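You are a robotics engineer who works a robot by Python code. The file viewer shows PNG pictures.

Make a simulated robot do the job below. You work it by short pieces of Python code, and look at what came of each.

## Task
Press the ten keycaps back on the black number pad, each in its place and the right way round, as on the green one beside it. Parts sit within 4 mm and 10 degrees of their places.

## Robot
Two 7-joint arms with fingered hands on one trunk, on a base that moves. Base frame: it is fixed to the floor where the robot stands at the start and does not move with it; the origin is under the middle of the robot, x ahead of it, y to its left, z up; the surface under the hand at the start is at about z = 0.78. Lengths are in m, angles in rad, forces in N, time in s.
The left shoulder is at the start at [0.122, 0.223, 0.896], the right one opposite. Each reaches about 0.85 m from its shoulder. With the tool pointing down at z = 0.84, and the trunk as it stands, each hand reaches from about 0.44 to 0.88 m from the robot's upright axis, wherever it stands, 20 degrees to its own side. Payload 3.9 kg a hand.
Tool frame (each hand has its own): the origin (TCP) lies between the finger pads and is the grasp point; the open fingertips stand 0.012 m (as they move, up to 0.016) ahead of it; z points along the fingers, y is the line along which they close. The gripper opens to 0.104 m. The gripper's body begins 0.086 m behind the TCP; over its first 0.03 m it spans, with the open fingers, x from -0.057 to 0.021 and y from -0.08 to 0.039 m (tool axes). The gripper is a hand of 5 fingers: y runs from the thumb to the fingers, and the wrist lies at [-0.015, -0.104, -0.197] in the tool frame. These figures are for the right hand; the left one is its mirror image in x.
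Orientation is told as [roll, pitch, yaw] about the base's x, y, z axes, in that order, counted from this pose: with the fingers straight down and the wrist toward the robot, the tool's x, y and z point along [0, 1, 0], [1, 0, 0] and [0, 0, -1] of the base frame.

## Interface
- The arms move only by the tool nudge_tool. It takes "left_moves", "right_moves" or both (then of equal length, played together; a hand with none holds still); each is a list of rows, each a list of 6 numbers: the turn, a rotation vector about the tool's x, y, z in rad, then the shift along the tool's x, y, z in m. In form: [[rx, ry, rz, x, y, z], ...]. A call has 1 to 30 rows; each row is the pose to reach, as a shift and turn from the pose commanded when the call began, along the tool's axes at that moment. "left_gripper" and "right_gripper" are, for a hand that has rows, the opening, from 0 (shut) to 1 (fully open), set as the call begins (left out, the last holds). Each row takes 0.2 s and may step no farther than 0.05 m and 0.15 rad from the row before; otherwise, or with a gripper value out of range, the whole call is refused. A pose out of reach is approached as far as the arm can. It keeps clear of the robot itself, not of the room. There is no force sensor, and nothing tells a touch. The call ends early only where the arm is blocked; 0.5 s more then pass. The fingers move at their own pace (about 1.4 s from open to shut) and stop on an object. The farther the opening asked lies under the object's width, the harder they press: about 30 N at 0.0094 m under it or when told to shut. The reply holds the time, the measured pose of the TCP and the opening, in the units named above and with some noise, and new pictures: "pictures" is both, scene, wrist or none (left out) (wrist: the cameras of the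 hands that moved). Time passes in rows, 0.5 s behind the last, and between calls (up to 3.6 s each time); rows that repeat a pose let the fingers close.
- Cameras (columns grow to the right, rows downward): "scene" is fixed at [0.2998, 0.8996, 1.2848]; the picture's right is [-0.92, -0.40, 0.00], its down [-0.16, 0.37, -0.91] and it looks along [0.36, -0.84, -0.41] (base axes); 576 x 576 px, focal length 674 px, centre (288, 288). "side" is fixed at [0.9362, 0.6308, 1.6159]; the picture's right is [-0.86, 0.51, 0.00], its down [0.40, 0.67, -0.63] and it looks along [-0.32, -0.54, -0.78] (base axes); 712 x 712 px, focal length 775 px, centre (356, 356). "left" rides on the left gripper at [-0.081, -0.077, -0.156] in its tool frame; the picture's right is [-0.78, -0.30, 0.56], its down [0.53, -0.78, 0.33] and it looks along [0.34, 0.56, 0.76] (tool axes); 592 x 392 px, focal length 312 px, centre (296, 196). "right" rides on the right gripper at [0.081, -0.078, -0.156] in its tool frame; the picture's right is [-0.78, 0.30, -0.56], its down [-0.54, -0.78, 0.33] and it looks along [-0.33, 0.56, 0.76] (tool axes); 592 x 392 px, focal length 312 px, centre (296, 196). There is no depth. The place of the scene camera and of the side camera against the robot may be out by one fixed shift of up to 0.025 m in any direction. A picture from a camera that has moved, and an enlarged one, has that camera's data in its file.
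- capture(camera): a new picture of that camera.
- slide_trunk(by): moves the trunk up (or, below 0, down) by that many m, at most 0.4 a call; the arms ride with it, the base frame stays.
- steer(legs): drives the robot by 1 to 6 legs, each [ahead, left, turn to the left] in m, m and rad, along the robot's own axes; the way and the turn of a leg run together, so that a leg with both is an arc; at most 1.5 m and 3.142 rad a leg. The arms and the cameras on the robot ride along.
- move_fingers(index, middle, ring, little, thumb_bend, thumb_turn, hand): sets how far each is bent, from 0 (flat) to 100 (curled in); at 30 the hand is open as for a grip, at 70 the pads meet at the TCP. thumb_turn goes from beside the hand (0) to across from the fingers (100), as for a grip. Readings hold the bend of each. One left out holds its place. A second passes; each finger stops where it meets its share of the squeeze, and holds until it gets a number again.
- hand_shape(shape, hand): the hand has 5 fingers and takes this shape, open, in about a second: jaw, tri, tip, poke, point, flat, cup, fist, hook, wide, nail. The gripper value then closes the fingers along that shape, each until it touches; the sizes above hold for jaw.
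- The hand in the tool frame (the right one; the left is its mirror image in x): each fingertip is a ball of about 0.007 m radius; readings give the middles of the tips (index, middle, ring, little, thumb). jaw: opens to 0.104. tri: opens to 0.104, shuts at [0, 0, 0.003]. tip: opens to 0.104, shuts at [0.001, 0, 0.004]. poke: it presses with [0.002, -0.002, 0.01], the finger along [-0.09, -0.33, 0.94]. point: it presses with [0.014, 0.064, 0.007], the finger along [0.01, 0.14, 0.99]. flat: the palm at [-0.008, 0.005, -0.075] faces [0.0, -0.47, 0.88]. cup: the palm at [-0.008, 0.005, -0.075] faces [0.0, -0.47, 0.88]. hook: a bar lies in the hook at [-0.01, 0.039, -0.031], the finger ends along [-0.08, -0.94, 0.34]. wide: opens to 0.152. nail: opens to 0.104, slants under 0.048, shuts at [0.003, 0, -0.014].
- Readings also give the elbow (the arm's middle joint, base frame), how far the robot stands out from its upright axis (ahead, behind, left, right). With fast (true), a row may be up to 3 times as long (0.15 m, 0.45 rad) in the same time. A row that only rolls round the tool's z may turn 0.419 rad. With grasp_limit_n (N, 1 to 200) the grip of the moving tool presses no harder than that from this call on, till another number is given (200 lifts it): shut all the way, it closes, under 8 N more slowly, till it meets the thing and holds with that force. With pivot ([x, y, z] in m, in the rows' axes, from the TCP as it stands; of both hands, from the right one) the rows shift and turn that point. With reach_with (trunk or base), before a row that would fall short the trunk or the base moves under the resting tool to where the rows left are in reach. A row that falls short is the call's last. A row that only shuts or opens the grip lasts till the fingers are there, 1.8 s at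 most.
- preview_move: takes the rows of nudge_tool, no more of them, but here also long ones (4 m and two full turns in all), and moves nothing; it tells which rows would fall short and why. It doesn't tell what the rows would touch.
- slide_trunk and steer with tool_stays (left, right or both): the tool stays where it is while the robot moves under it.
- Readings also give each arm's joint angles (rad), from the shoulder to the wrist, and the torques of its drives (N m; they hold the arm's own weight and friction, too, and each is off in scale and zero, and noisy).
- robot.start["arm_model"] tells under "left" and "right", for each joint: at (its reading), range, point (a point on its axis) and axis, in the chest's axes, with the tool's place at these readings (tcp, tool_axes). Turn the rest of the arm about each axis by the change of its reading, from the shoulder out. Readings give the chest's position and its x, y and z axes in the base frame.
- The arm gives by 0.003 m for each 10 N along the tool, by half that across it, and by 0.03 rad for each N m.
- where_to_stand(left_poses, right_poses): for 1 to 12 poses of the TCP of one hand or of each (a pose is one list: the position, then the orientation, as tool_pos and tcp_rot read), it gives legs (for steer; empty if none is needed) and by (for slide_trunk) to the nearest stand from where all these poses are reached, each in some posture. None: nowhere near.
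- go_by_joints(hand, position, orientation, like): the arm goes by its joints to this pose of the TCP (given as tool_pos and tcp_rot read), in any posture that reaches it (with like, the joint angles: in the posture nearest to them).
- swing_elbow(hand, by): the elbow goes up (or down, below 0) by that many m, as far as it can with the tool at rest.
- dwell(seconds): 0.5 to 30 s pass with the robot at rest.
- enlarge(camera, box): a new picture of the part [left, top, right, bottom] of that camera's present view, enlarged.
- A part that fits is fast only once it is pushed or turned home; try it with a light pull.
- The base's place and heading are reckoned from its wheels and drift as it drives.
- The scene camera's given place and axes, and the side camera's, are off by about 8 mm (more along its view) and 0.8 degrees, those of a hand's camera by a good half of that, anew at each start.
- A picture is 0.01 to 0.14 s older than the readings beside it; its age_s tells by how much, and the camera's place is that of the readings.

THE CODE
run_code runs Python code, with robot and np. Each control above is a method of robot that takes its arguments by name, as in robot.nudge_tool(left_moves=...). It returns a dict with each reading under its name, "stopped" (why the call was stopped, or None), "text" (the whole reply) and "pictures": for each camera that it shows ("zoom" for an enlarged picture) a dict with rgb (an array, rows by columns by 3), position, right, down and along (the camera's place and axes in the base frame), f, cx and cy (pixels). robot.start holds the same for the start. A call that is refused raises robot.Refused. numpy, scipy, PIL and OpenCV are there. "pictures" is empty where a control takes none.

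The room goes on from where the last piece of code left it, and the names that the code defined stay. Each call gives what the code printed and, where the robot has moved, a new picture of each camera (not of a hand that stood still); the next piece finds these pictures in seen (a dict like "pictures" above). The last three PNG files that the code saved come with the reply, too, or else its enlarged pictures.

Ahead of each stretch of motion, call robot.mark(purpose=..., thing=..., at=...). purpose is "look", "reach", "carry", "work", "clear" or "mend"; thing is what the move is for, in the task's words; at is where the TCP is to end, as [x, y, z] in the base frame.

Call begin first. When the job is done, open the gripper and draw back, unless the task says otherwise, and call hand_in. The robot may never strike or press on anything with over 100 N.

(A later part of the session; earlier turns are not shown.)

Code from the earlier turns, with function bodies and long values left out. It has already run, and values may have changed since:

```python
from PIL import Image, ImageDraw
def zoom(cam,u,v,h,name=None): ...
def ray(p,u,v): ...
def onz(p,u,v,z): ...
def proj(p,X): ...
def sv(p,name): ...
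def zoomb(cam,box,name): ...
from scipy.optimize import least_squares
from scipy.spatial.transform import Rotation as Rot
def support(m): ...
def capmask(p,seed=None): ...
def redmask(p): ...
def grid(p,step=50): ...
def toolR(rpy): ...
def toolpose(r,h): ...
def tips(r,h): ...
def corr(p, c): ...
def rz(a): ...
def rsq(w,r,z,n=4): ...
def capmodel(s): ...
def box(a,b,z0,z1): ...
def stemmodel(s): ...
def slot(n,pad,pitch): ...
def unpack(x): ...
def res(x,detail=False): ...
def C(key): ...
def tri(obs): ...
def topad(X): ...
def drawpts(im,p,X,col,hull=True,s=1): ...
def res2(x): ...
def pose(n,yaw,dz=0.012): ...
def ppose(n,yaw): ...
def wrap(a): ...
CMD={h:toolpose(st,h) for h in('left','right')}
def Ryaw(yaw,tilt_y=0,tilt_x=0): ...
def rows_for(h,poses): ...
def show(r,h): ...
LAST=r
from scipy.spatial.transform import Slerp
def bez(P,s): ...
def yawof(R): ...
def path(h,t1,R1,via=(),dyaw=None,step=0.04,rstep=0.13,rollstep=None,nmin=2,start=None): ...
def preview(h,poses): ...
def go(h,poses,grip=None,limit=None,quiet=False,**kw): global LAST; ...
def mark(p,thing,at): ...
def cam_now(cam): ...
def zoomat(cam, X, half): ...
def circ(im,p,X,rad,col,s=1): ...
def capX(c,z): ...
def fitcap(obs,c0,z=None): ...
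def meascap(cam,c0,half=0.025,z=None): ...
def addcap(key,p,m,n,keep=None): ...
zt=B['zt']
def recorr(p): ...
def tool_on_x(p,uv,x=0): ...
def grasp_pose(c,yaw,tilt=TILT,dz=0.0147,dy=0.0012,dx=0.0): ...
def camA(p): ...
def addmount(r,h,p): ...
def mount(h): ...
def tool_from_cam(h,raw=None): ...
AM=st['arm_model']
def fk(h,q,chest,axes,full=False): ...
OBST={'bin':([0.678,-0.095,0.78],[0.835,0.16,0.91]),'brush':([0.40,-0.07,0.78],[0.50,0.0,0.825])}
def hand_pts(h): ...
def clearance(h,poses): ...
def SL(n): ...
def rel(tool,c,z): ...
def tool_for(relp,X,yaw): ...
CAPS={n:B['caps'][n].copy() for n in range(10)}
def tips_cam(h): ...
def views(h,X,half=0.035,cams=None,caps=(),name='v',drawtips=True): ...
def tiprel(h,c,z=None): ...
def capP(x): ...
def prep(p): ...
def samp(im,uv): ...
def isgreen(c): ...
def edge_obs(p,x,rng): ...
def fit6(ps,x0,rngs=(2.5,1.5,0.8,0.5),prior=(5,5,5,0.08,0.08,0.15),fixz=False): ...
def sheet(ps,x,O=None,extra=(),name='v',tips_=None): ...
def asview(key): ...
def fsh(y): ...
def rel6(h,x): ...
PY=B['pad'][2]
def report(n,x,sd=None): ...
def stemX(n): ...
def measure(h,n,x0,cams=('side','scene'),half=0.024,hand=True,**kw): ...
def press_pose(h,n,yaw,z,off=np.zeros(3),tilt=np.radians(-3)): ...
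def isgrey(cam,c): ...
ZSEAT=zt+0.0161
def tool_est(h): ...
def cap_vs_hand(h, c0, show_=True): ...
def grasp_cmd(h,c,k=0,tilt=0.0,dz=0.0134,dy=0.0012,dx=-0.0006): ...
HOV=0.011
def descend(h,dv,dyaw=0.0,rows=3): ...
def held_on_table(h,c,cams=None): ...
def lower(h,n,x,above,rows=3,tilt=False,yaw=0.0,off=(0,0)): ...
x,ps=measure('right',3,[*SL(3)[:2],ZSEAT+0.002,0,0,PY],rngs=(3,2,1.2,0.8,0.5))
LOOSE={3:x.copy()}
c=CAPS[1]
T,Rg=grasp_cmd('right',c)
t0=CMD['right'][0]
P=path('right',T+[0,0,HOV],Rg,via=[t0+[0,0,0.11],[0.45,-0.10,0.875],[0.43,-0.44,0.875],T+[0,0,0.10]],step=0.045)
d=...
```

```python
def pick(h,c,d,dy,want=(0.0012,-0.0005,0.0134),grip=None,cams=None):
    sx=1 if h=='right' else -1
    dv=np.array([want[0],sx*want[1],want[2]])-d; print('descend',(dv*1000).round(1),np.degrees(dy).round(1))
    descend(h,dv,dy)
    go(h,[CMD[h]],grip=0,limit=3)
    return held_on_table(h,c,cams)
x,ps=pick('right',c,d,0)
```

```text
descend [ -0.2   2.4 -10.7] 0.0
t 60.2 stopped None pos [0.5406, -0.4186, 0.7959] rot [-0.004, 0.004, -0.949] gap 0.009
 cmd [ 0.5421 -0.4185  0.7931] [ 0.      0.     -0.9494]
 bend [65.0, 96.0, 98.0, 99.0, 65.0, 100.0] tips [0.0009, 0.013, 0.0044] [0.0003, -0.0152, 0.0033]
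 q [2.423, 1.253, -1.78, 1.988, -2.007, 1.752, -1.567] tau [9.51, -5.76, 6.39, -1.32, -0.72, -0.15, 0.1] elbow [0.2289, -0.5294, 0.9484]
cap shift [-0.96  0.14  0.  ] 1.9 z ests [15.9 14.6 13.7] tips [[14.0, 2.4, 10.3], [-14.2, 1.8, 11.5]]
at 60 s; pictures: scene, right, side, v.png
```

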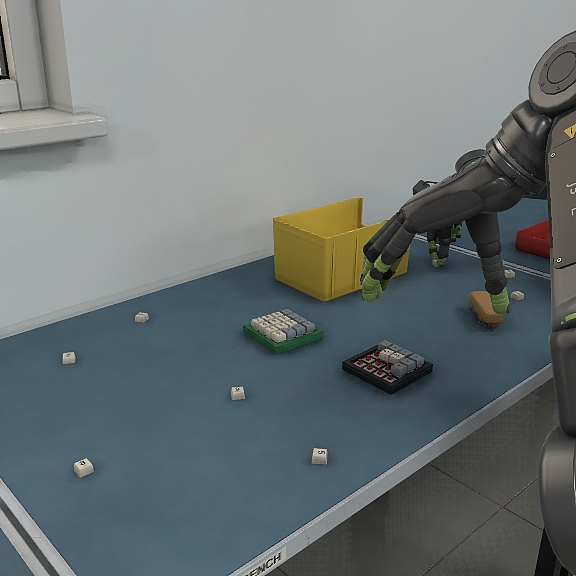

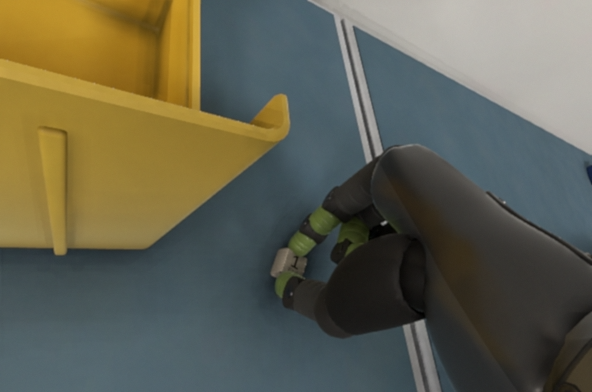

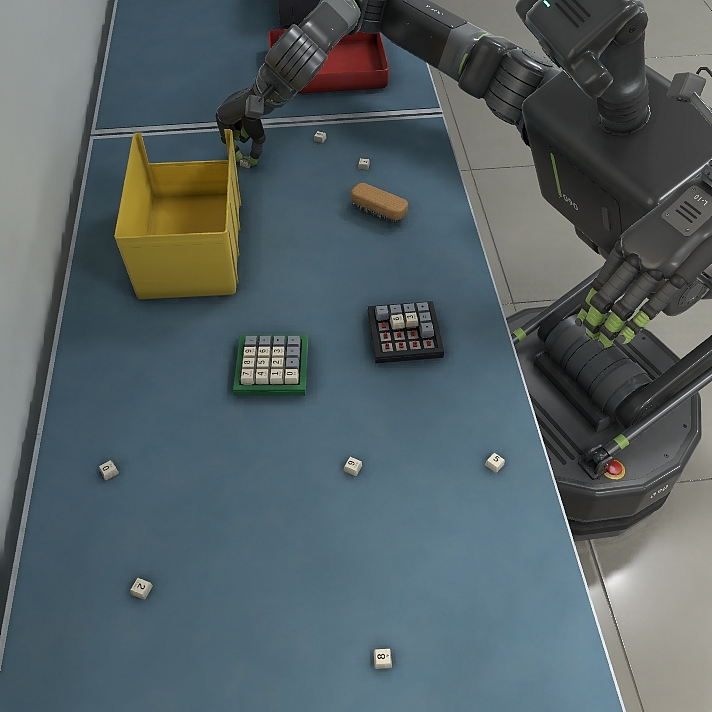

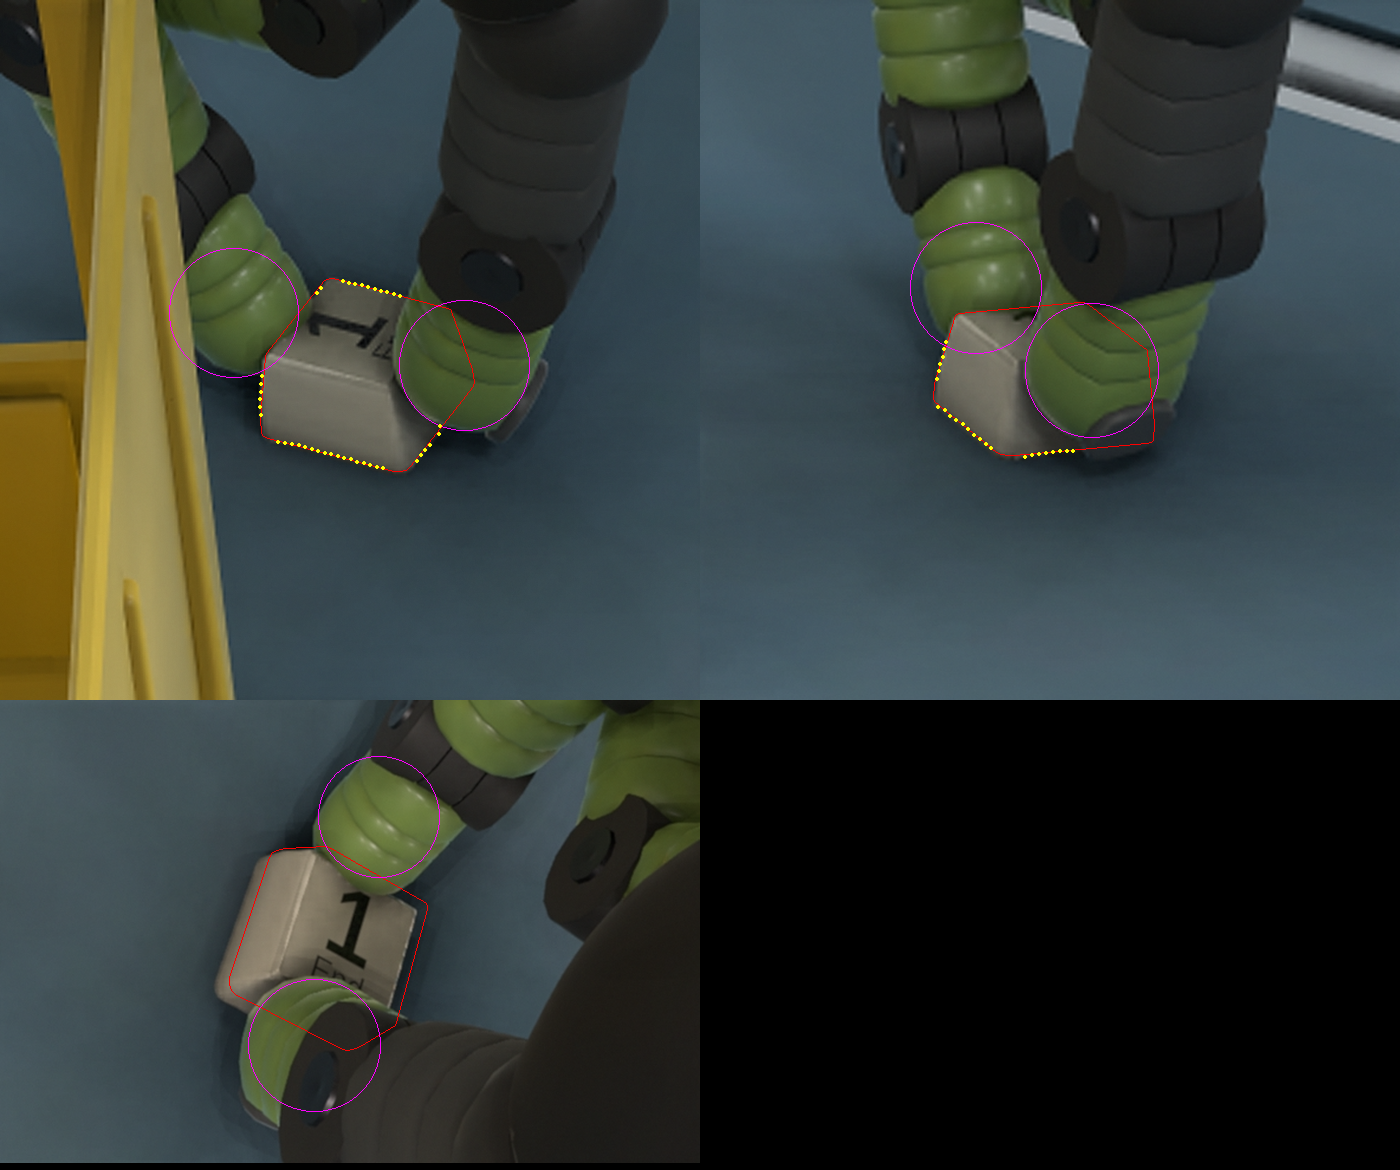

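```python
def hubz(c,half,dz,uvs,uvc):
    a=zoomat('side',[c[0],c[1],zt+dz],half); b=zoomat('scene',[c[0],c[1],zt+dz],half)
    X,e=tri([(a,np.array(uvs)*712/700),(b,np.array(uvc)*576/700)]); return ((X-[c[0],c[1],zt])@rz(c[2])*1000).round(1),e
print('6',hubz(CAPS[6],0.028,0.010,(632,260),(542,259)))
print('3',hubz(CAPS[3],0.026,0.008,(548,212),(516,241)))
print('1',hubz(CAPS[1],0.026,0.008,(491,273),(381,228)))
sv(ps[0],'tmp')
```

```text
6 (array([-24.7,   7.8,  30.8]), [[1.4, -5.1], [-3.6, 3.5]])
3 (array([-24.6,   7.1,  29.3]), [[0.2, -0.7], [-0.4, 0.4]])
1 (array([-24.8,   9.4,  31.5]), [[-0.1, 0.2], [0.1, -0.1]])
at 60 s; pictures: tmp.png
```

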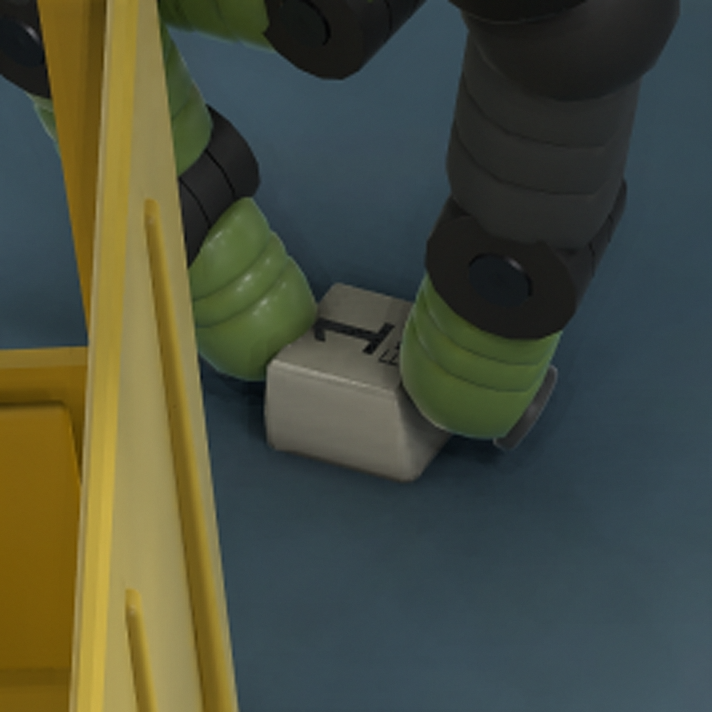

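```python
POFF=rz(PY)@np.array([-0.001,-0.0005,0])
REL=rel6('right',x)
T,Rp=tool_for(REL,SL(1)+[0,0,ZSEAT+0.013]+POFF,PY); t0=CMD['right'][0]
P=path('right',T,Rp,via=[t0+[0,0,0.08],[0.45,-0.44,0.85],[0.49,-0.08,0.86],T+[0,0,0.06]],step=0.045)
print(len(P),clearance('right',P))
mark('carry','keycap 1',T-[0,0,0.009])
r=go('right',P)
x,ps=measure('right',1,[*SL(1)[:2],ZSEAT+0.013,0,0,PY],rngs=(3,2,1.2,0.8,0.5))
```

```text
17 {'bin': np.float64(0.031), 'brush': np.float64(0.031)}
t 64.8 stopped None pos [0.52, 0.0769, 0.8225] rot [0.003, 0.0, -0.464] gap 0.0087
 cmd [0.5205 0.0758 0.8222] [ 0.      0.     -0.4614]
 bend [64.0, 97.0, 98.0, 99.0, 65.0, 100.0] tips [0.0009, 0.013, 0.0044] [0.0008, -0.014, 0.003]
 q [2.513, -0.03, -1.684, 1.639, -1.618, 1.731, -1.082] tau [13.53, 3.11, 5.61, -2.86, -0.78, 0.24, 0.14] elbow [0.4051, -0.1931, 1.0554]
cap 1: up -0.76 left 2.13 above seat 10.72 tilt [-1.8 -1.4] yaw 0.8 [0.17 0.18 0.19 1.14 1.39 1.25]
at 65 s; pictures: scene, right, side, v.png
```

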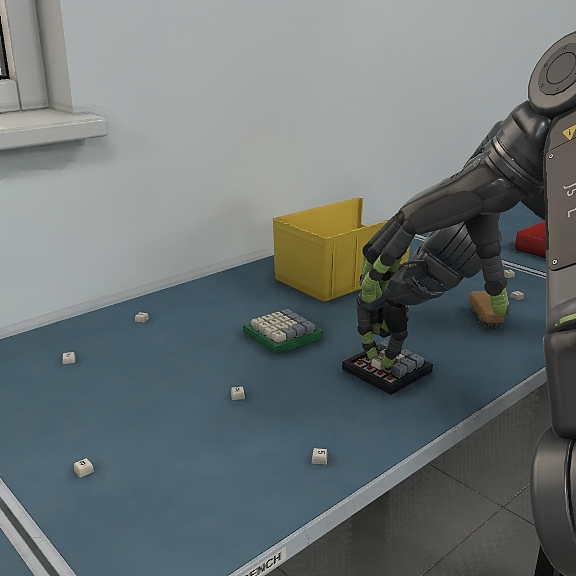

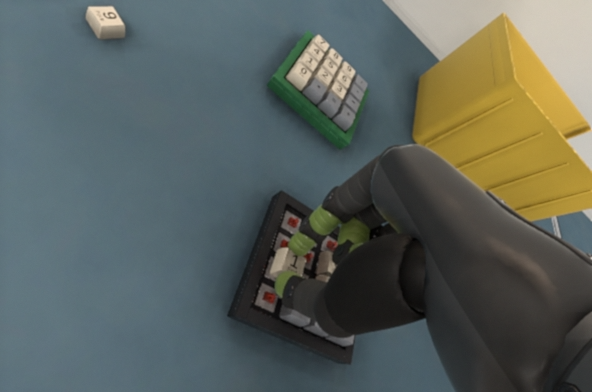

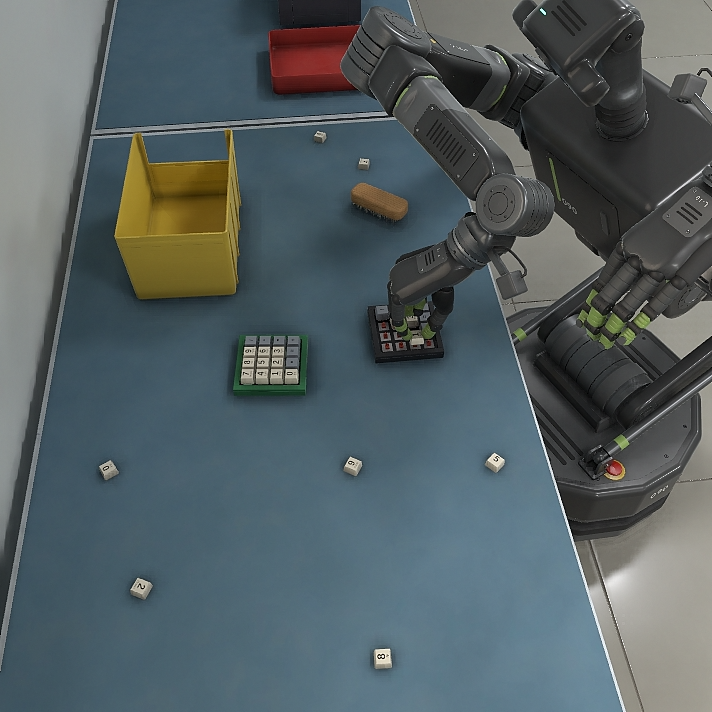

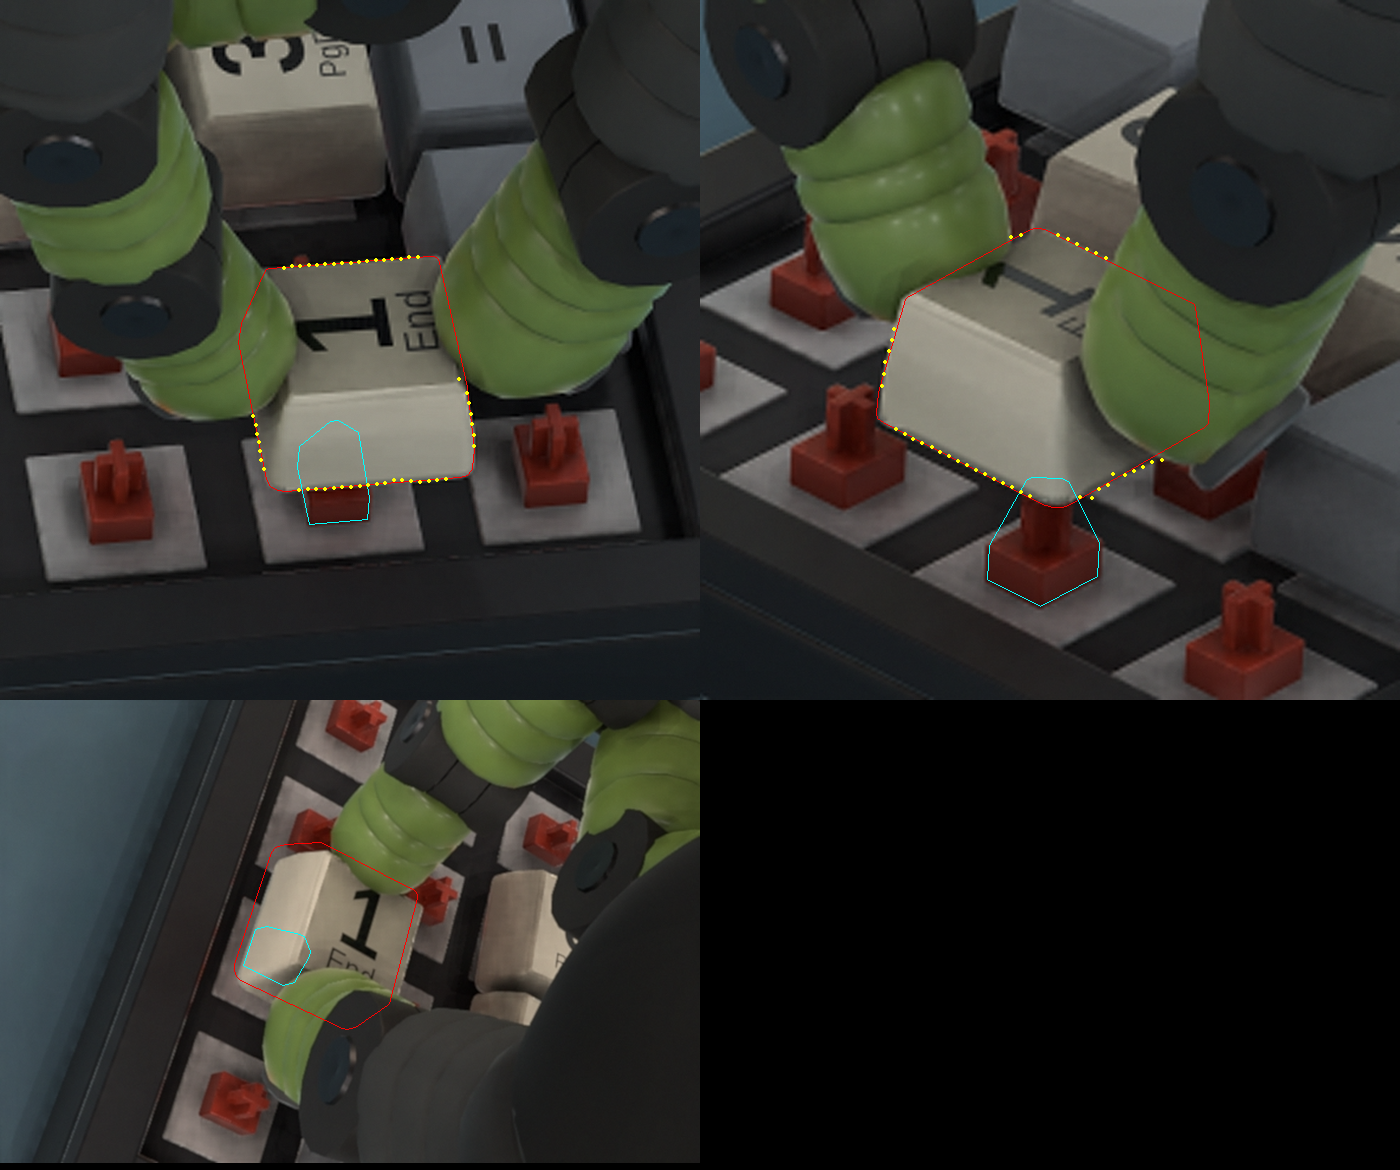

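```python
def err(n,x): return (x[:3]-SL(n)-[0,0,ZSEAT])@rz(PY)*1000
def setdown(h,n,x,above,grip=0.2,yaw=0.0,cams=('side','scene'),tol=0.9):
    go(h,lower(h,n,x,above,rows=3,yaw=yaw),quiet=True)
    x,ps=measure(h,n,[*SL(n)[:2],ZSEAT+above,0,0,PY+yaw],cams=cams); Image.open('v.png').save('a1.png')
    e=err(n,x)
    if np.hypot(*e[:2])<tol and abs(np.degrees(wrap(x[5]-PY)))<4.5:
        go(h,[CMD[h]],grip=grip,quiet=True)
        x,ps=measure(h,n,[*SL(n)[:2],ZSEAT+0.0014,0,0,PY],rngs=(2,1.2,0.8,0.5),cams=cams); LOOSE[n]=x.copy()
    else: print('not released')
    return x,ps
x,ps=setdown('right',1,x,0.003)
```

```text
cap 1: up 0.40 left -0.08 above seat 3.34 tilt [-1.2 -0.7] yaw -0.5 [0.18 0.17 0.22 1.37 1.26 1.22]
cap 1: up 0.19 left 0.01 above seat 1.04 tilt [-1.6 -1.3] yaw -1.1 [0.1  0.14 0.11 0.88 0.87 0.64]
at 67 s; pictures: scene, right, side, a1.png, v.png
```

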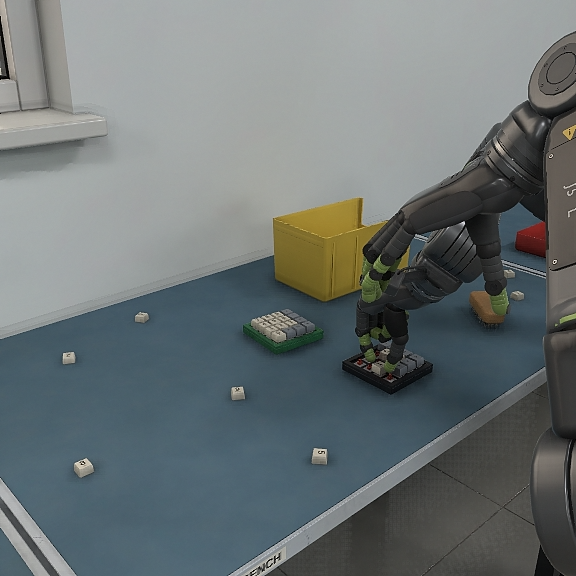

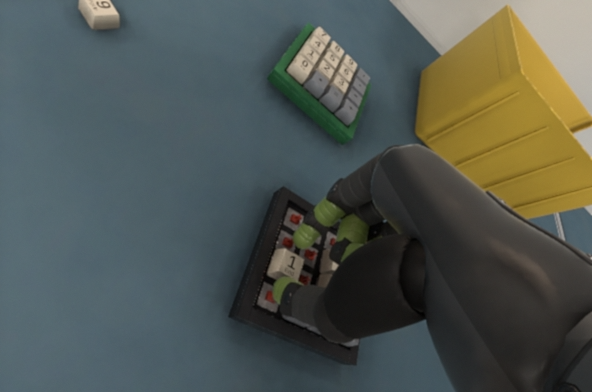

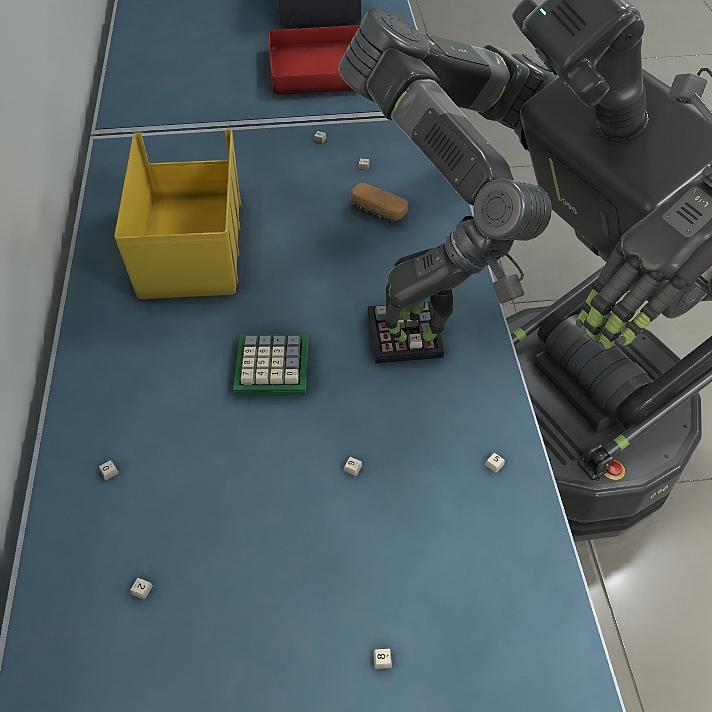

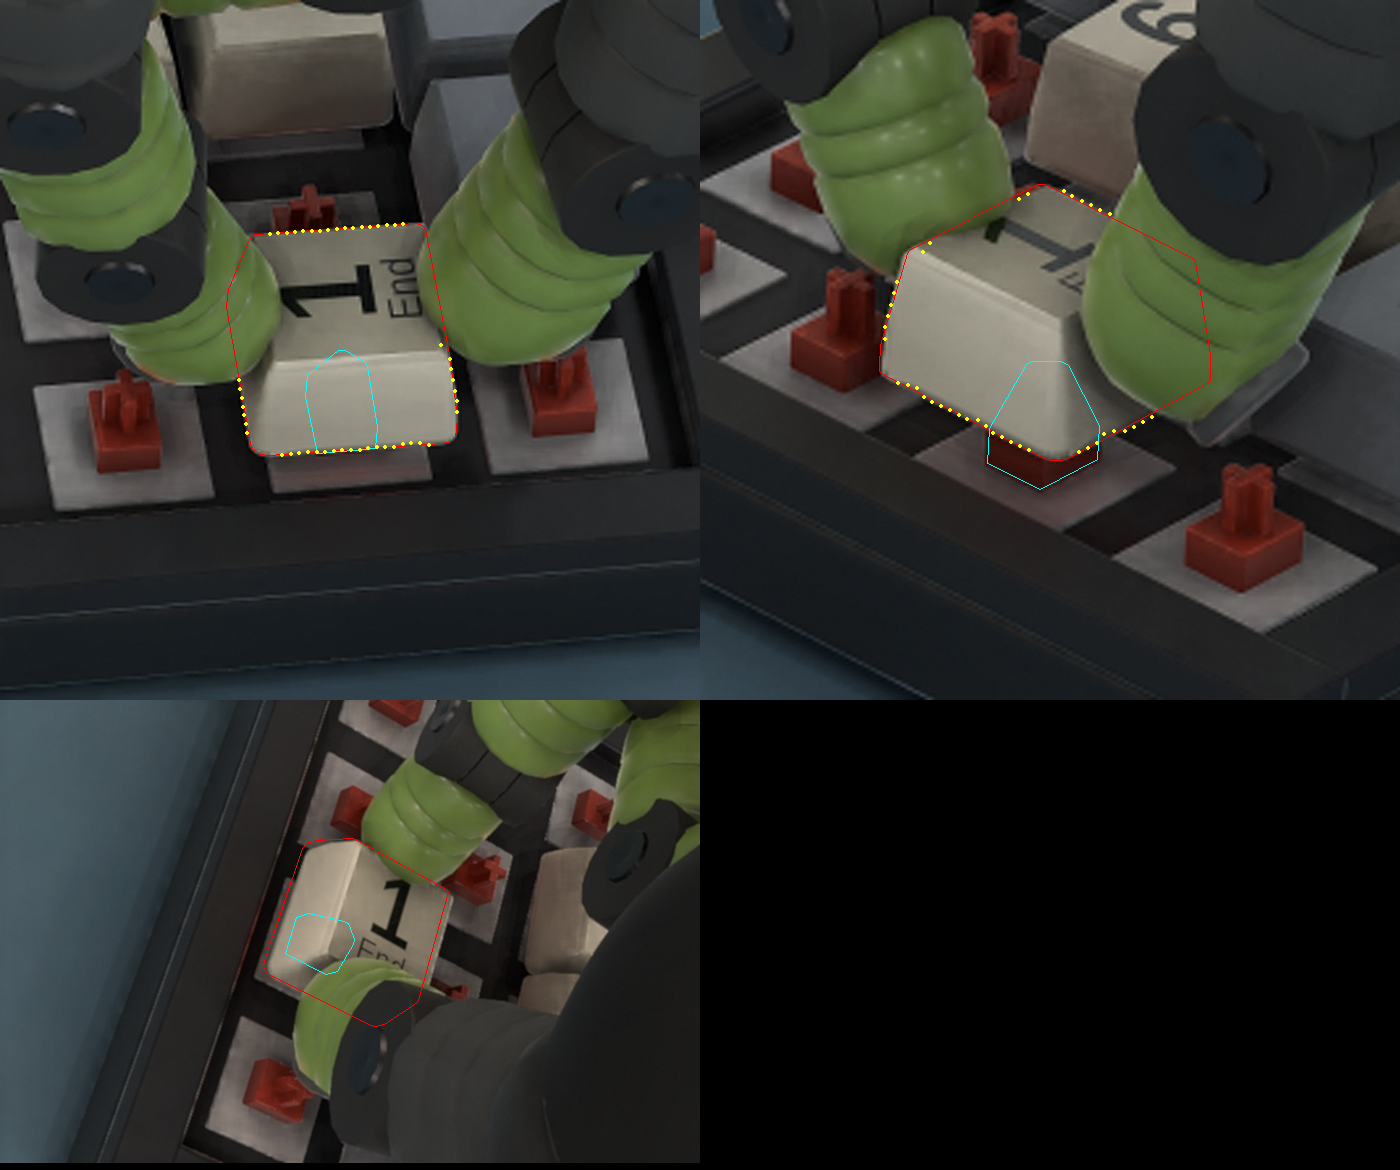

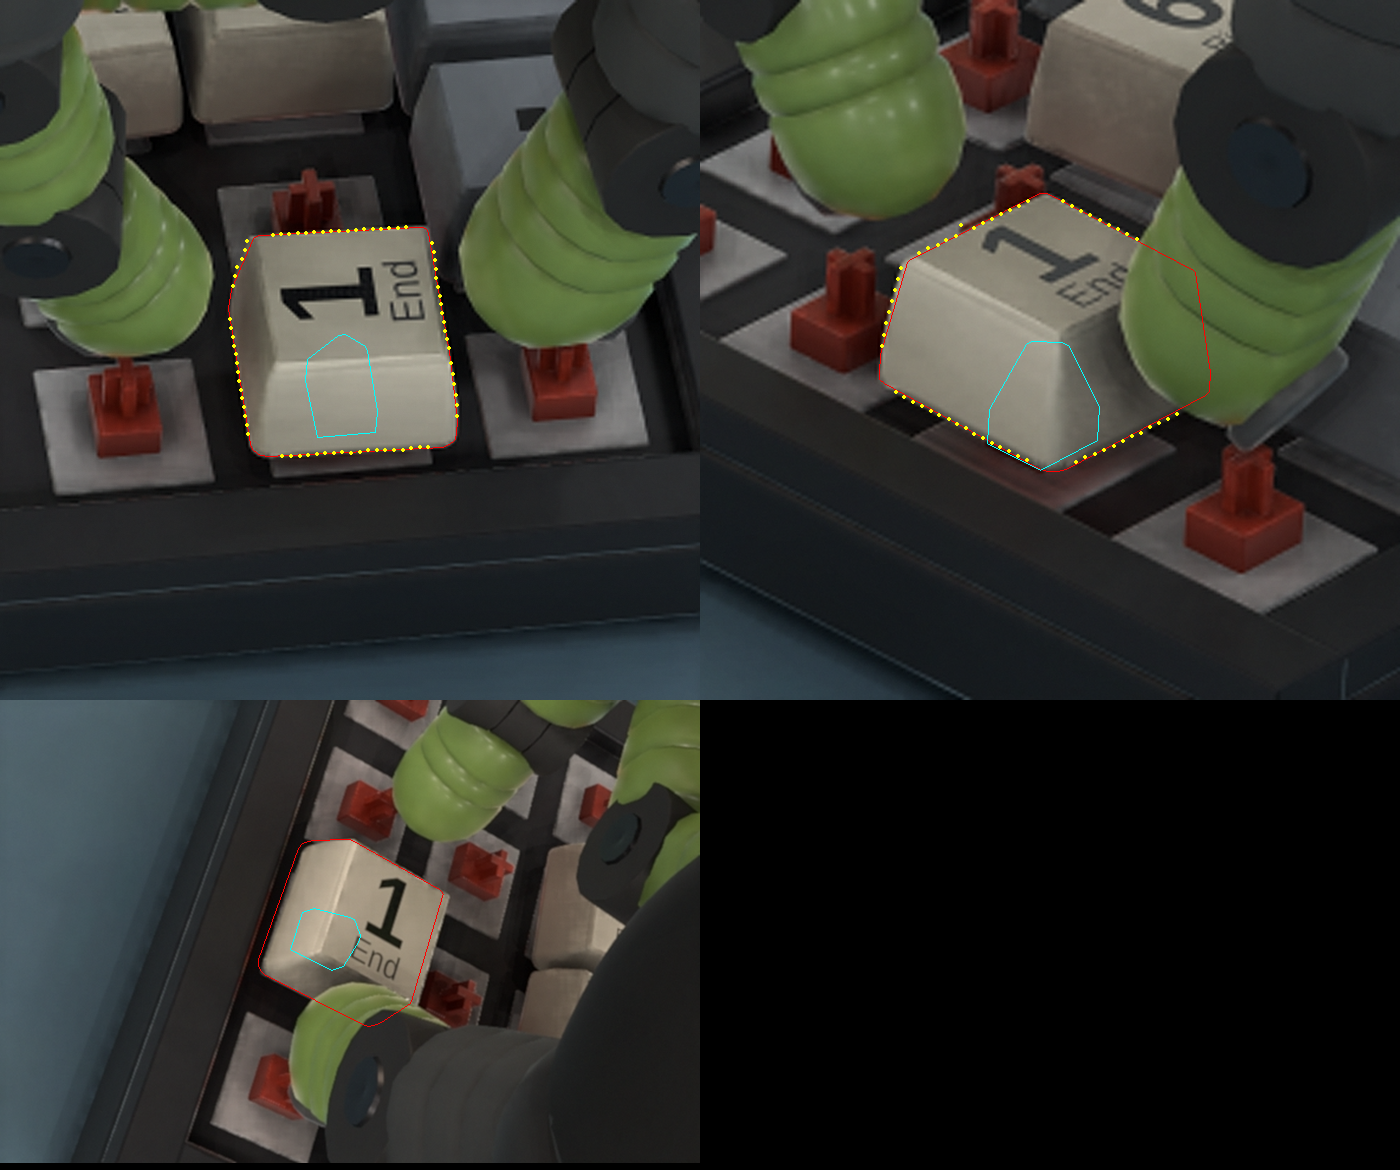

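```python
c=CAPS[7]; t0=CMD['right'][0]
for k,dyaw in((0,np.radians(165)),(1,np.radians(-105))):
    T,Rg=grasp_cmd('right',c,k=k)
    P=path('right',T+[0,0,HOV],Rg,via=[t0+[0,0,0.12],[0.47,-0.15,0.88],T+[0,0,0.14]],step=0.045,dyaw=dyaw,rstep=0.25)
    Rp=Ryaw(PY+k*np.pi/2); Tp=SL(7)+[0,0,0.823]
    P2=path('right',Tp,Rp,via=[T+[0,0,0.12],[0.47,-0.15,0.88],Tp+[0,0,0.08]],step=0.045,dyaw=np.radians(-165 if k==0 else 195),rstep=0.3,start=(T+[0,0,HOV],Rg))
    print(k,len(P),len(P2),clearance('right',P),clearance('right',P2)); print(preview('right',P)); 
    PP=P[1::2]+[P[-1]]+P2[1::2]+[P2[-1]]; print(len(PP),preview('right',PP))
```

```text
0 16 15 {'bin': np.float64(0.105), 'brush': np.float64(0.019)} {'bin': np.float64(0.106), 'brush': np.float64(0.024)}
right hand would fall short: row 10, 11, 12, 13, 14, 15, 16 (row 10: joint 6, 7 at its end (1 is at the shoulder); short by 0.04 m and 0.244 rad; another posture of the arm reaches the last pose; with reach_with the robot looks for a place from which the rows are in reach)
right fingertips at the last pose, as now bent (base frame): [[0.355, -0.297, 0.8], [0.377, -0.305, 0.852], [0.39, -0.294, 0.86], [0.398, -0.286, 0.866], [0.382, -0.32, 0.801]]
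17 right hand would fall short: row 5, 6, 7, 8, 9, 10, 11, 12, 13 (row 5: joint 6, 7 at its end (1 is at the shoulder); short by 0.04 m and 0.244 rad; another posture of the arm reaches the last pose; with reach_with the robot looks for a place from which the rows are in reach)
right fingertips at the last pose, as now bent (base frame): [[0.568, 0.051, 0.82], [0.545, 0.052, 0.872], [0.535, 0.039, 0.88], [0.529, 0.028, 0.886], [0.536, 0.066, 0.821]]
1 15 16 {'bin': np.float64(0.108), 'brush': np.float64(0.019)} {'bin': np.float64(0.112), 'brush': np.float64(0.02)}
right hand would fall short: row 10, 11, 12, 13 (row 10: joint 1, 6 at its end (1 is at the shoulder); short by 0.021 m and 0.07 rad; another posture of the arm reaches the last pose; with reach_with the robot looks for a place from which the rows are in reach)
right fingertips at the last pose, as now bent (base frame): [[0.356, -0.325, 0.8], [0.363, -0.302, 0.852], [0.353, -0.289, 0.86], [0.344, -0.281, 0.866], [0.379, -0.297, 0.801]]
17 right hand would fall short: row 5, 6, 7, 9, 10, 11 (row 5: joint 1, 6 at its end (1 is at the shoulder); short by 0.018 m and 0.07 rad; another posture of the arm reaches the last pose; with reach_with the robot looks for a place from which the rows are in reach)
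right fingertips at the last pose, as now bent (base frame): [[0.56, 0.075, 0.82], [0.559, 0.051, 0.872], [0.572, 0.042, 0.88], [0.582, 0.036, 0.886], [0.545, 0.042, 0.821]]
at 67 s; pictures: scene, side
```

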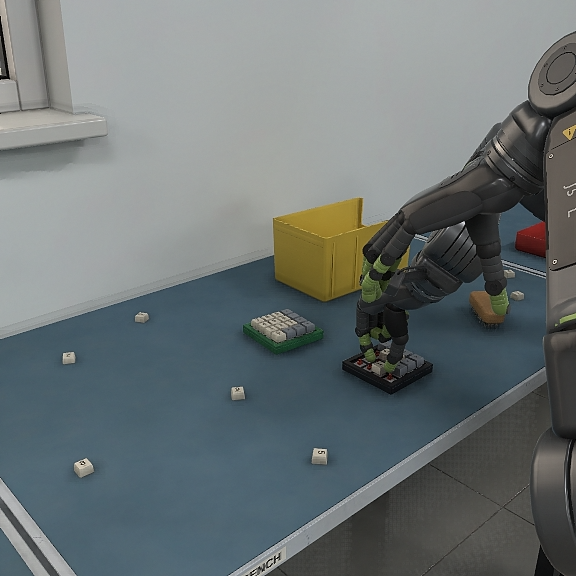

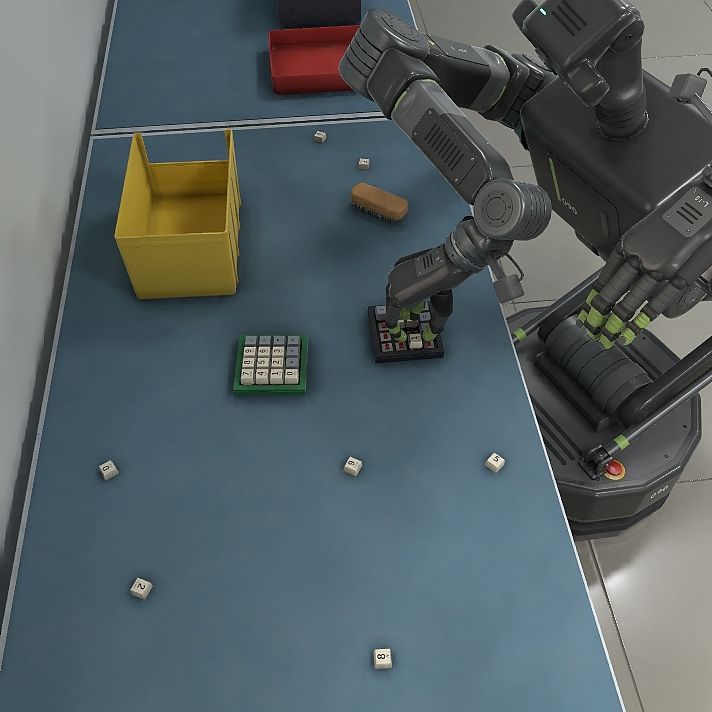

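```python
def short(txt): return txt.split('\n')[0][:230]
def thin(P,k=2): return P[k-1::k]+([P[-1]] if len(P)%k else [])
T,Rg=grasp_cmd('right',c,k=1); Rp=Ryaw(PY+np.pi/2); Tp=SL(7)+[0,0,0.823]
print(short(preview('right',[(T+[0,0,HOV],Rg)])))
for nm,via,via2 in (
 ('low',[t0+[0,0,0.08],[0.52,-0.15,0.85],[0.48,-0.33,0.84],T+[0,0,0.06]],[T+[0,0,0.05],[0.48,-0.33,0.84],[0.52,-0.15,0.85],Tp+[0,0,0.06]]),
 ('wide',[t0+[0,0,0.08],[0.54,-0.15,0.85],[0.50,-0.38,0.83],T+[0,0,0.04]],[T+[0,0,0.04],[0.50,-0.38,0.83],[0.54,-0.15,0.85],Tp+[0,0,0.06]])):
    P=path('right',T+[0,0,HOV],Rg,via=via,step=0.045,dyaw=np.radians(-105),rstep=0.2)
    P2=path('right',Tp,Rp,via=via2,step=0.045,dyaw=np.radians(195),rstep=0.3,start=(T,Rg))
    print(nm,len(P),len(P2),clearance('right',P),clearance('right',P2)); print(short(preview('right',P)))
    PP=thin(P)+[(T,Rg)]+P2; print(len(PP),len(thin(P)),short(preview('right',PP[:30])))
# own IK: best joint margins at the grasp
def ik(h,t,R,q0,chest,axes,w=0.02):
    rg=np.array(AM[h]['range']); mid=rg.mean(1); half=(rg[:,1]-rg[:,0])/2
    def f(q):
        tt,RR=fk(h,q,chest,axes); return np.r_[(tt-t)*10,Rot.from_matrix(RR@R.T).as_rotvec(),w*((q-mid)/half)**7]
    s=least_squares(f,np.clip(q0,rg[:,0]+1e-3,rg[:,1]-1e-3),bounds=(rg[:,0],rg[:,1])); return s.x,np.abs(s.fun[:6]).max()
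q=np.array(LAST['right_joint angles'])
for t_,R_ in P: q,e=ik('right',t_,R_,q,LAST['chest position'],LAST['chest axes'])
print(q,e)
for t_,R_ in P2:
    q,e=ik('right',t_,R_,q,LAST['chest position'],LAST['chest axes']); print(q.round(2),round(e,3))
```

```text
every row is in reach
low 15 16 {'bin': np.float64(0.108), 'brush': np.float64(0.009)} {'bin': np.float64(0.101), 'brush': np.float64(0.0)}
every row is in reach
25 8 every row is in reach
wide 15 16 {'bin': np.float64(0.097), 'brush': np.float64(0.017)} {'bin': np.float64(0.086), 'brush': np.float64(0.011)}
every row is in reach
25 8 every row is in reach
[ 2.8913  0.9212 -2.2382  2.211  -0.9739  2.0071  0.2001] 0.00048171916386063884
[ 2.87  0.93 -2.23  2.23 -1.    2.    0.18] 0.0
[ 2.92  0.9  -2.25  2.21 -1.04  2.01  0.05] 0.001
[ 2.94  0.87 -2.25  2.18 -1.13  2.01 -0.16] 0.001
[ 2.9   0.83 -2.18  2.15 -1.26  1.99 -0.4 ] 0.0
[ 2.85  0.78 -2.1   2.13 -1.37  1.93 -0.63] 0.0
[ 2.79  0.74 -2.    2.13 -1.47  1.87 -0.84] 0.0
[ 2.73  0.72 -1.89  2.12 -1.56  1.8  -1.05] 0.0
[ 2.65  0.69 -1.78  2.11 -1.64  1.72 -1.26] 0.0
[ 2.56  0.67 -1.67  2.09 -1.7   1.63 -1.49] 0.0
[ 2.46  0.64 -1.57  2.04 -1.74  1.54 -1.74] 0.0
[ 2.37  0.59 -1.48  1.98 -1.74  1.43 -2.  ] 0.0
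[ 2.3   0.52 -1.44  1.88 -1.69  1.32 -2.29] 0.0
[ 2.27  0.45 -1.43  1.78 -1.6   1.22 -2.56] 0.0
[ 2.18  0.39 -1.36  1.7  -1.57  1.21 -2.77] 0.0
[ 2.11  0.36 -1.31  1.66 -1.57  1.23 -2.91] 0.001
[ 2.08  0.36 -1.29  1.66 -1.57  1.23 -2.95] 0.001
at 67 s; pictures: scene, side
```

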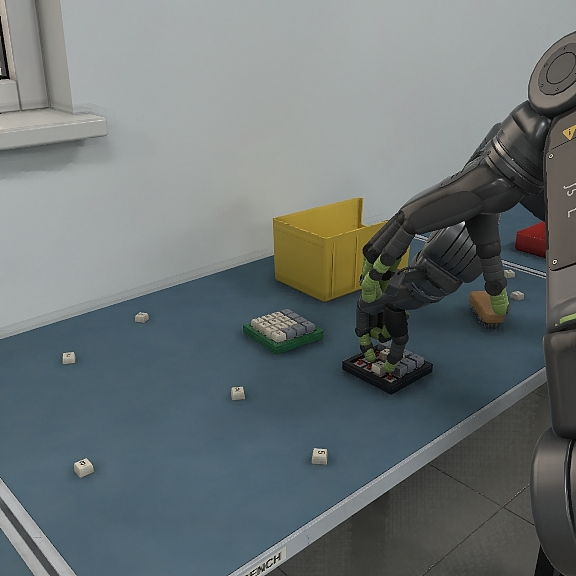

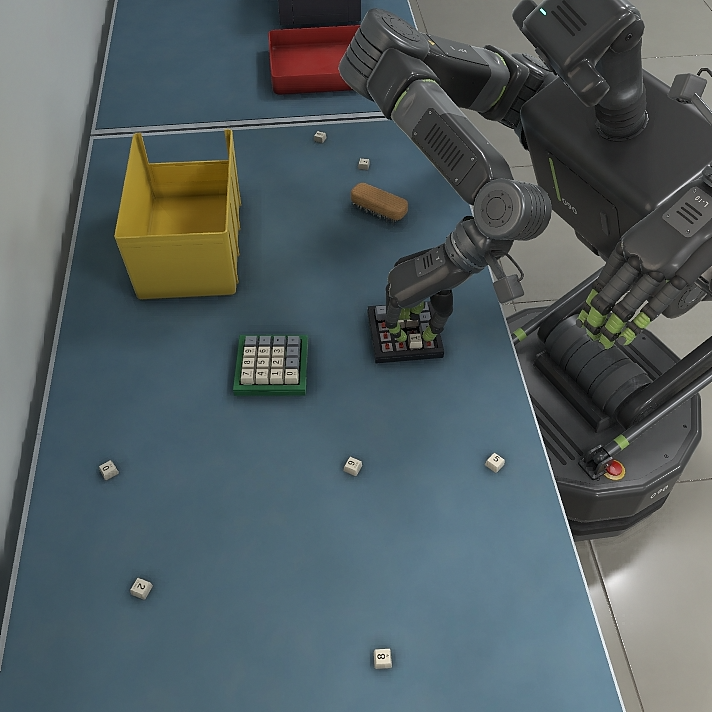

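```python
a=zoomat('side',[0.395,-0.205,0.80],0.07); b=zoomat('scene',[0.395,-0.205,0.80],0.07)
M=Image.new('RGB',(1400,712)); M.paste(grid(a),(0,0)); M.paste(grid(b),(720,0)); M.save('a1.png'); BR=(a,b)
for n in (4,7):
    cc,e,p,m=meascap('side',CAPS[n]); print(n,(cc-CAPS[n])*[1000,1000,57.3],round(e,2))
```

```text
4 [0.0559 0.1722 0.0672] 0.15
7 [ 0.0378  0.1284 -0.0366] 0.12
at 67 s; pictures: a1.png
```

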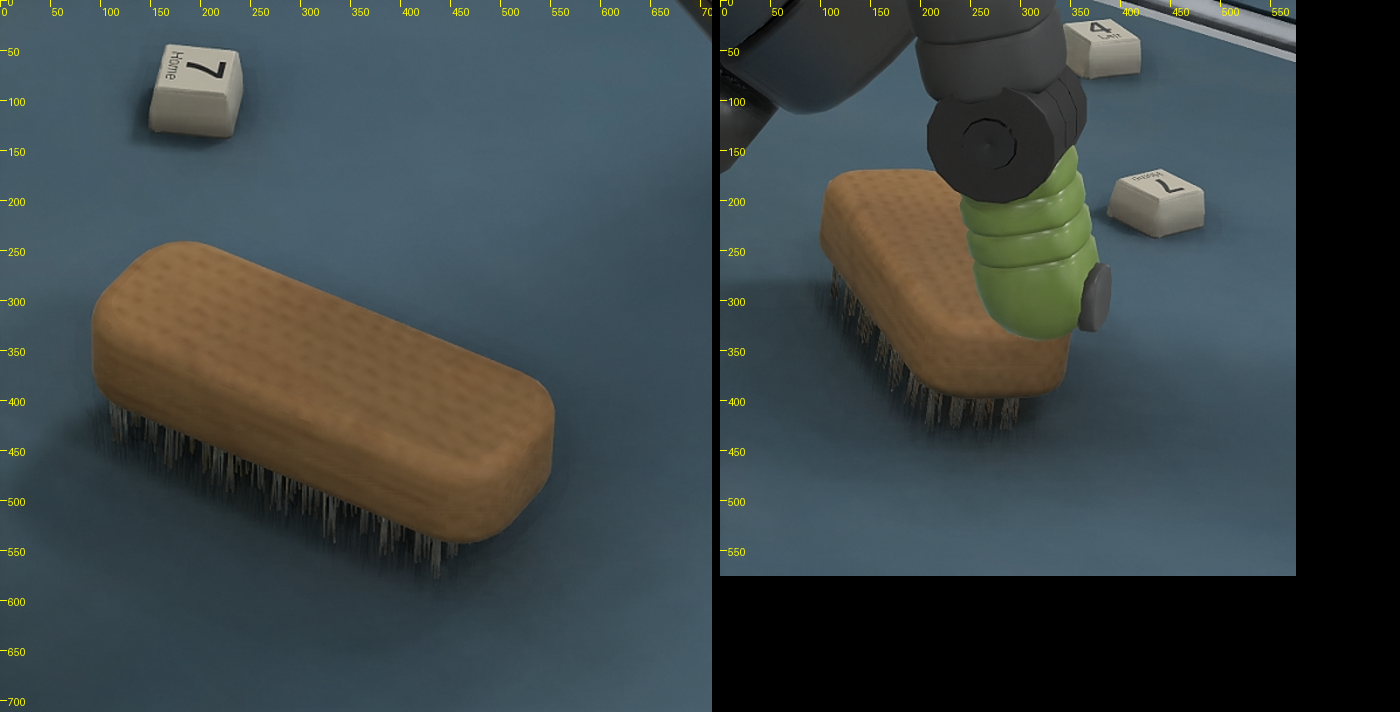

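```python
X,e=tri([(a,(100,305)),(b,(112,183))]); print(X,e); zb=X[2]
cor=[onz(a,*uv,zb) for uv in((90,310),(170,230),(565,385),(470,485))]; print(np.array(cor))
BRP=np.array([np.r_[(cor[0]*(1-s)+cor[3]*s)[:2]*(1-u)+(cor[1]*(1-s)+cor[2]*s)[:2]*u,z] for s in np.linspace(0,1,12) for u in np.linspace(0,1,5) for z in(zb+0.003,zb-0.012,0.785)])
OBST.pop('brush',None)
_cl=clearance
def clearance(h,poses):
    out=_cl(h,poses); out['brush']=round(min(np.linalg.norm((t+hand_pts(h)@R.T)[:,None]-BRP[None],axis=2).min() for t,R in poses),3); return out
via=[t0+[0,0,0.09],[0.54,-0.15,0.855],[0.50,-0.38,0.835],T+[0,0,0.05]]
P=path('right',T+[0,0,HOV],Rg,via=via,step=0.045,dyaw=np.radians(-105),rstep=0.2)
txt=preview('right',P); print(len(P),clearance('right',P),short(txt)); print(np.array([p[0] for p in P]))
if 'every row' in txt and min(clearance('right',P).values())>0.015:
    mark('reach','keycap 7',T)
    r=go('right',P,grip=0.25)
    d,dy,xc=cap_vs_hand('right',c)
```

```text
[ 0.4408 -0.2294  0.8122] [[-2.8, 9.9], [5.6, -5.8]]
[[ 0.4413 -0.2314  0.8122]
 [ 0.415  -0.2446  0.8122]
 [ 0.3732 -0.1647  0.8122]
 [ 0.4049 -0.1493  0.8122]]
15 {'bin': np.float64(0.101), 'brush': np.float64(0.037)} every row is in reach
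[[ 0.5203  0.0731  0.8204]
 [ 0.5208  0.0662  0.8365]
 [ 0.5219  0.0416  0.8525]
 [ 0.5222  0.0014  0.8609]
 [ 0.5207 -0.0429  0.8631]
 [ 0.5171 -0.0873  0.8622]
 [ 0.5111 -0.1313  0.8594]
 [ 0.5021 -0.1747  0.8556]
 [ 0.4893 -0.217   0.8509]
 [ 0.471  -0.2571  0.8454]
 [ 0.4446 -0.2921  0.839 ]
 [ 0.4104 -0.3129  0.8308]
 [ 0.3828 -0.3149  0.821 ]
 [ 0.3701 -0.3114  0.8095]
 [ 0.3688 -0.3108  0.8038]]
Traceback (most recent call last):
  File "code55", line 14, in <module>
    r=go('right',P,grip=0.25)
  File "code14", line 31, in go
    r=robot.nudge_tool(**args,**kw); LAST=r
Refused: row 5 steps farther than a row can; nothing moved
at 67 s; pictures: scene, side
```

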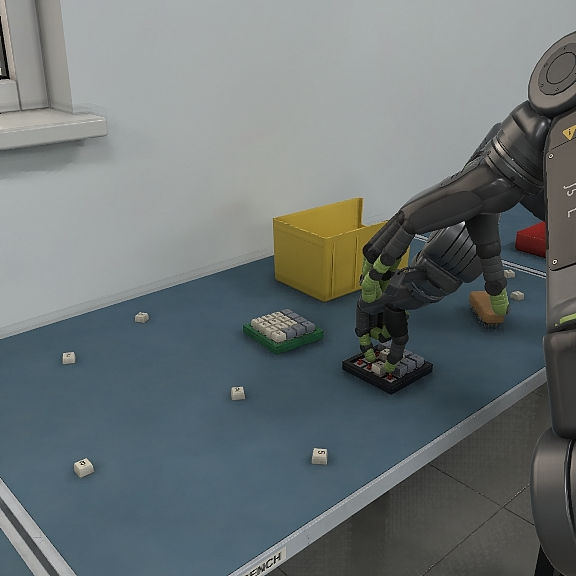

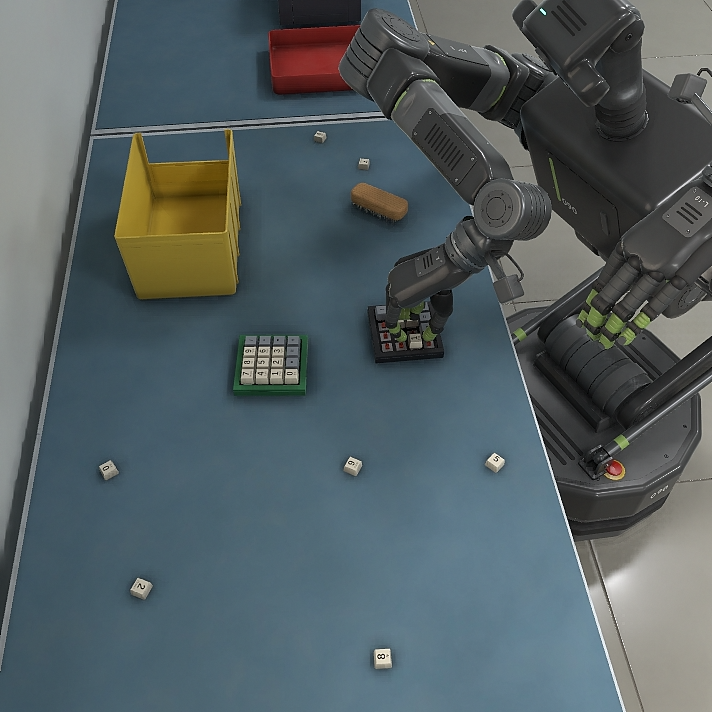

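```python
P=path('right',T+[0,0,HOV],Rg,via=via,step=0.045,dyaw=np.radians(-105),rstep=0.145)
txt=preview('right',P); print(len(P),clearance('right',P),short(txt))
if 'every row' in txt and min(clearance('right',P).values())>0.015:
    mark('reach','keycap 7',T)
    r=go('right',P,grip=0.25)
    d,dy,xc=cap_vs_hand('right',c)
```

```text
17 {'bin': np.float64(0.101), 'brush': np.float64(0.034)} every row is in reach
t 71.8 stopped None pos [0.3694, -0.3101, 0.805] rot [0.001, 0.0, -2.262] gap 0.0247
 cmd [ 0.3688 -0.3108  0.8038] [ 0.      0.     -2.2638]
 bend [60.0, 93.0, 95.0, 96.0, 61.0, 100.0] tips [-0.0007, 0.0195, 0.0042] [0.0007, -0.0201, 0.0029]
 q [2.89, 0.922, -2.238, 2.22, -0.972, 2.004, 0.206] tau [8.28, -6.58, 4.82, -2.34, 0.14, 0.56, 0.12] elbow [0.2622, -0.4748, 1.056]
TCP from cap (along, left, up) mm [ 1.53 -1.03 24.57] cap yaw - tool yaw -0.2 z ests [25.  24.3 24.4] cap [ 0.3684 -0.3098  2.4466] 70
at 72 s; pictures: scene, right, side, v.png
```

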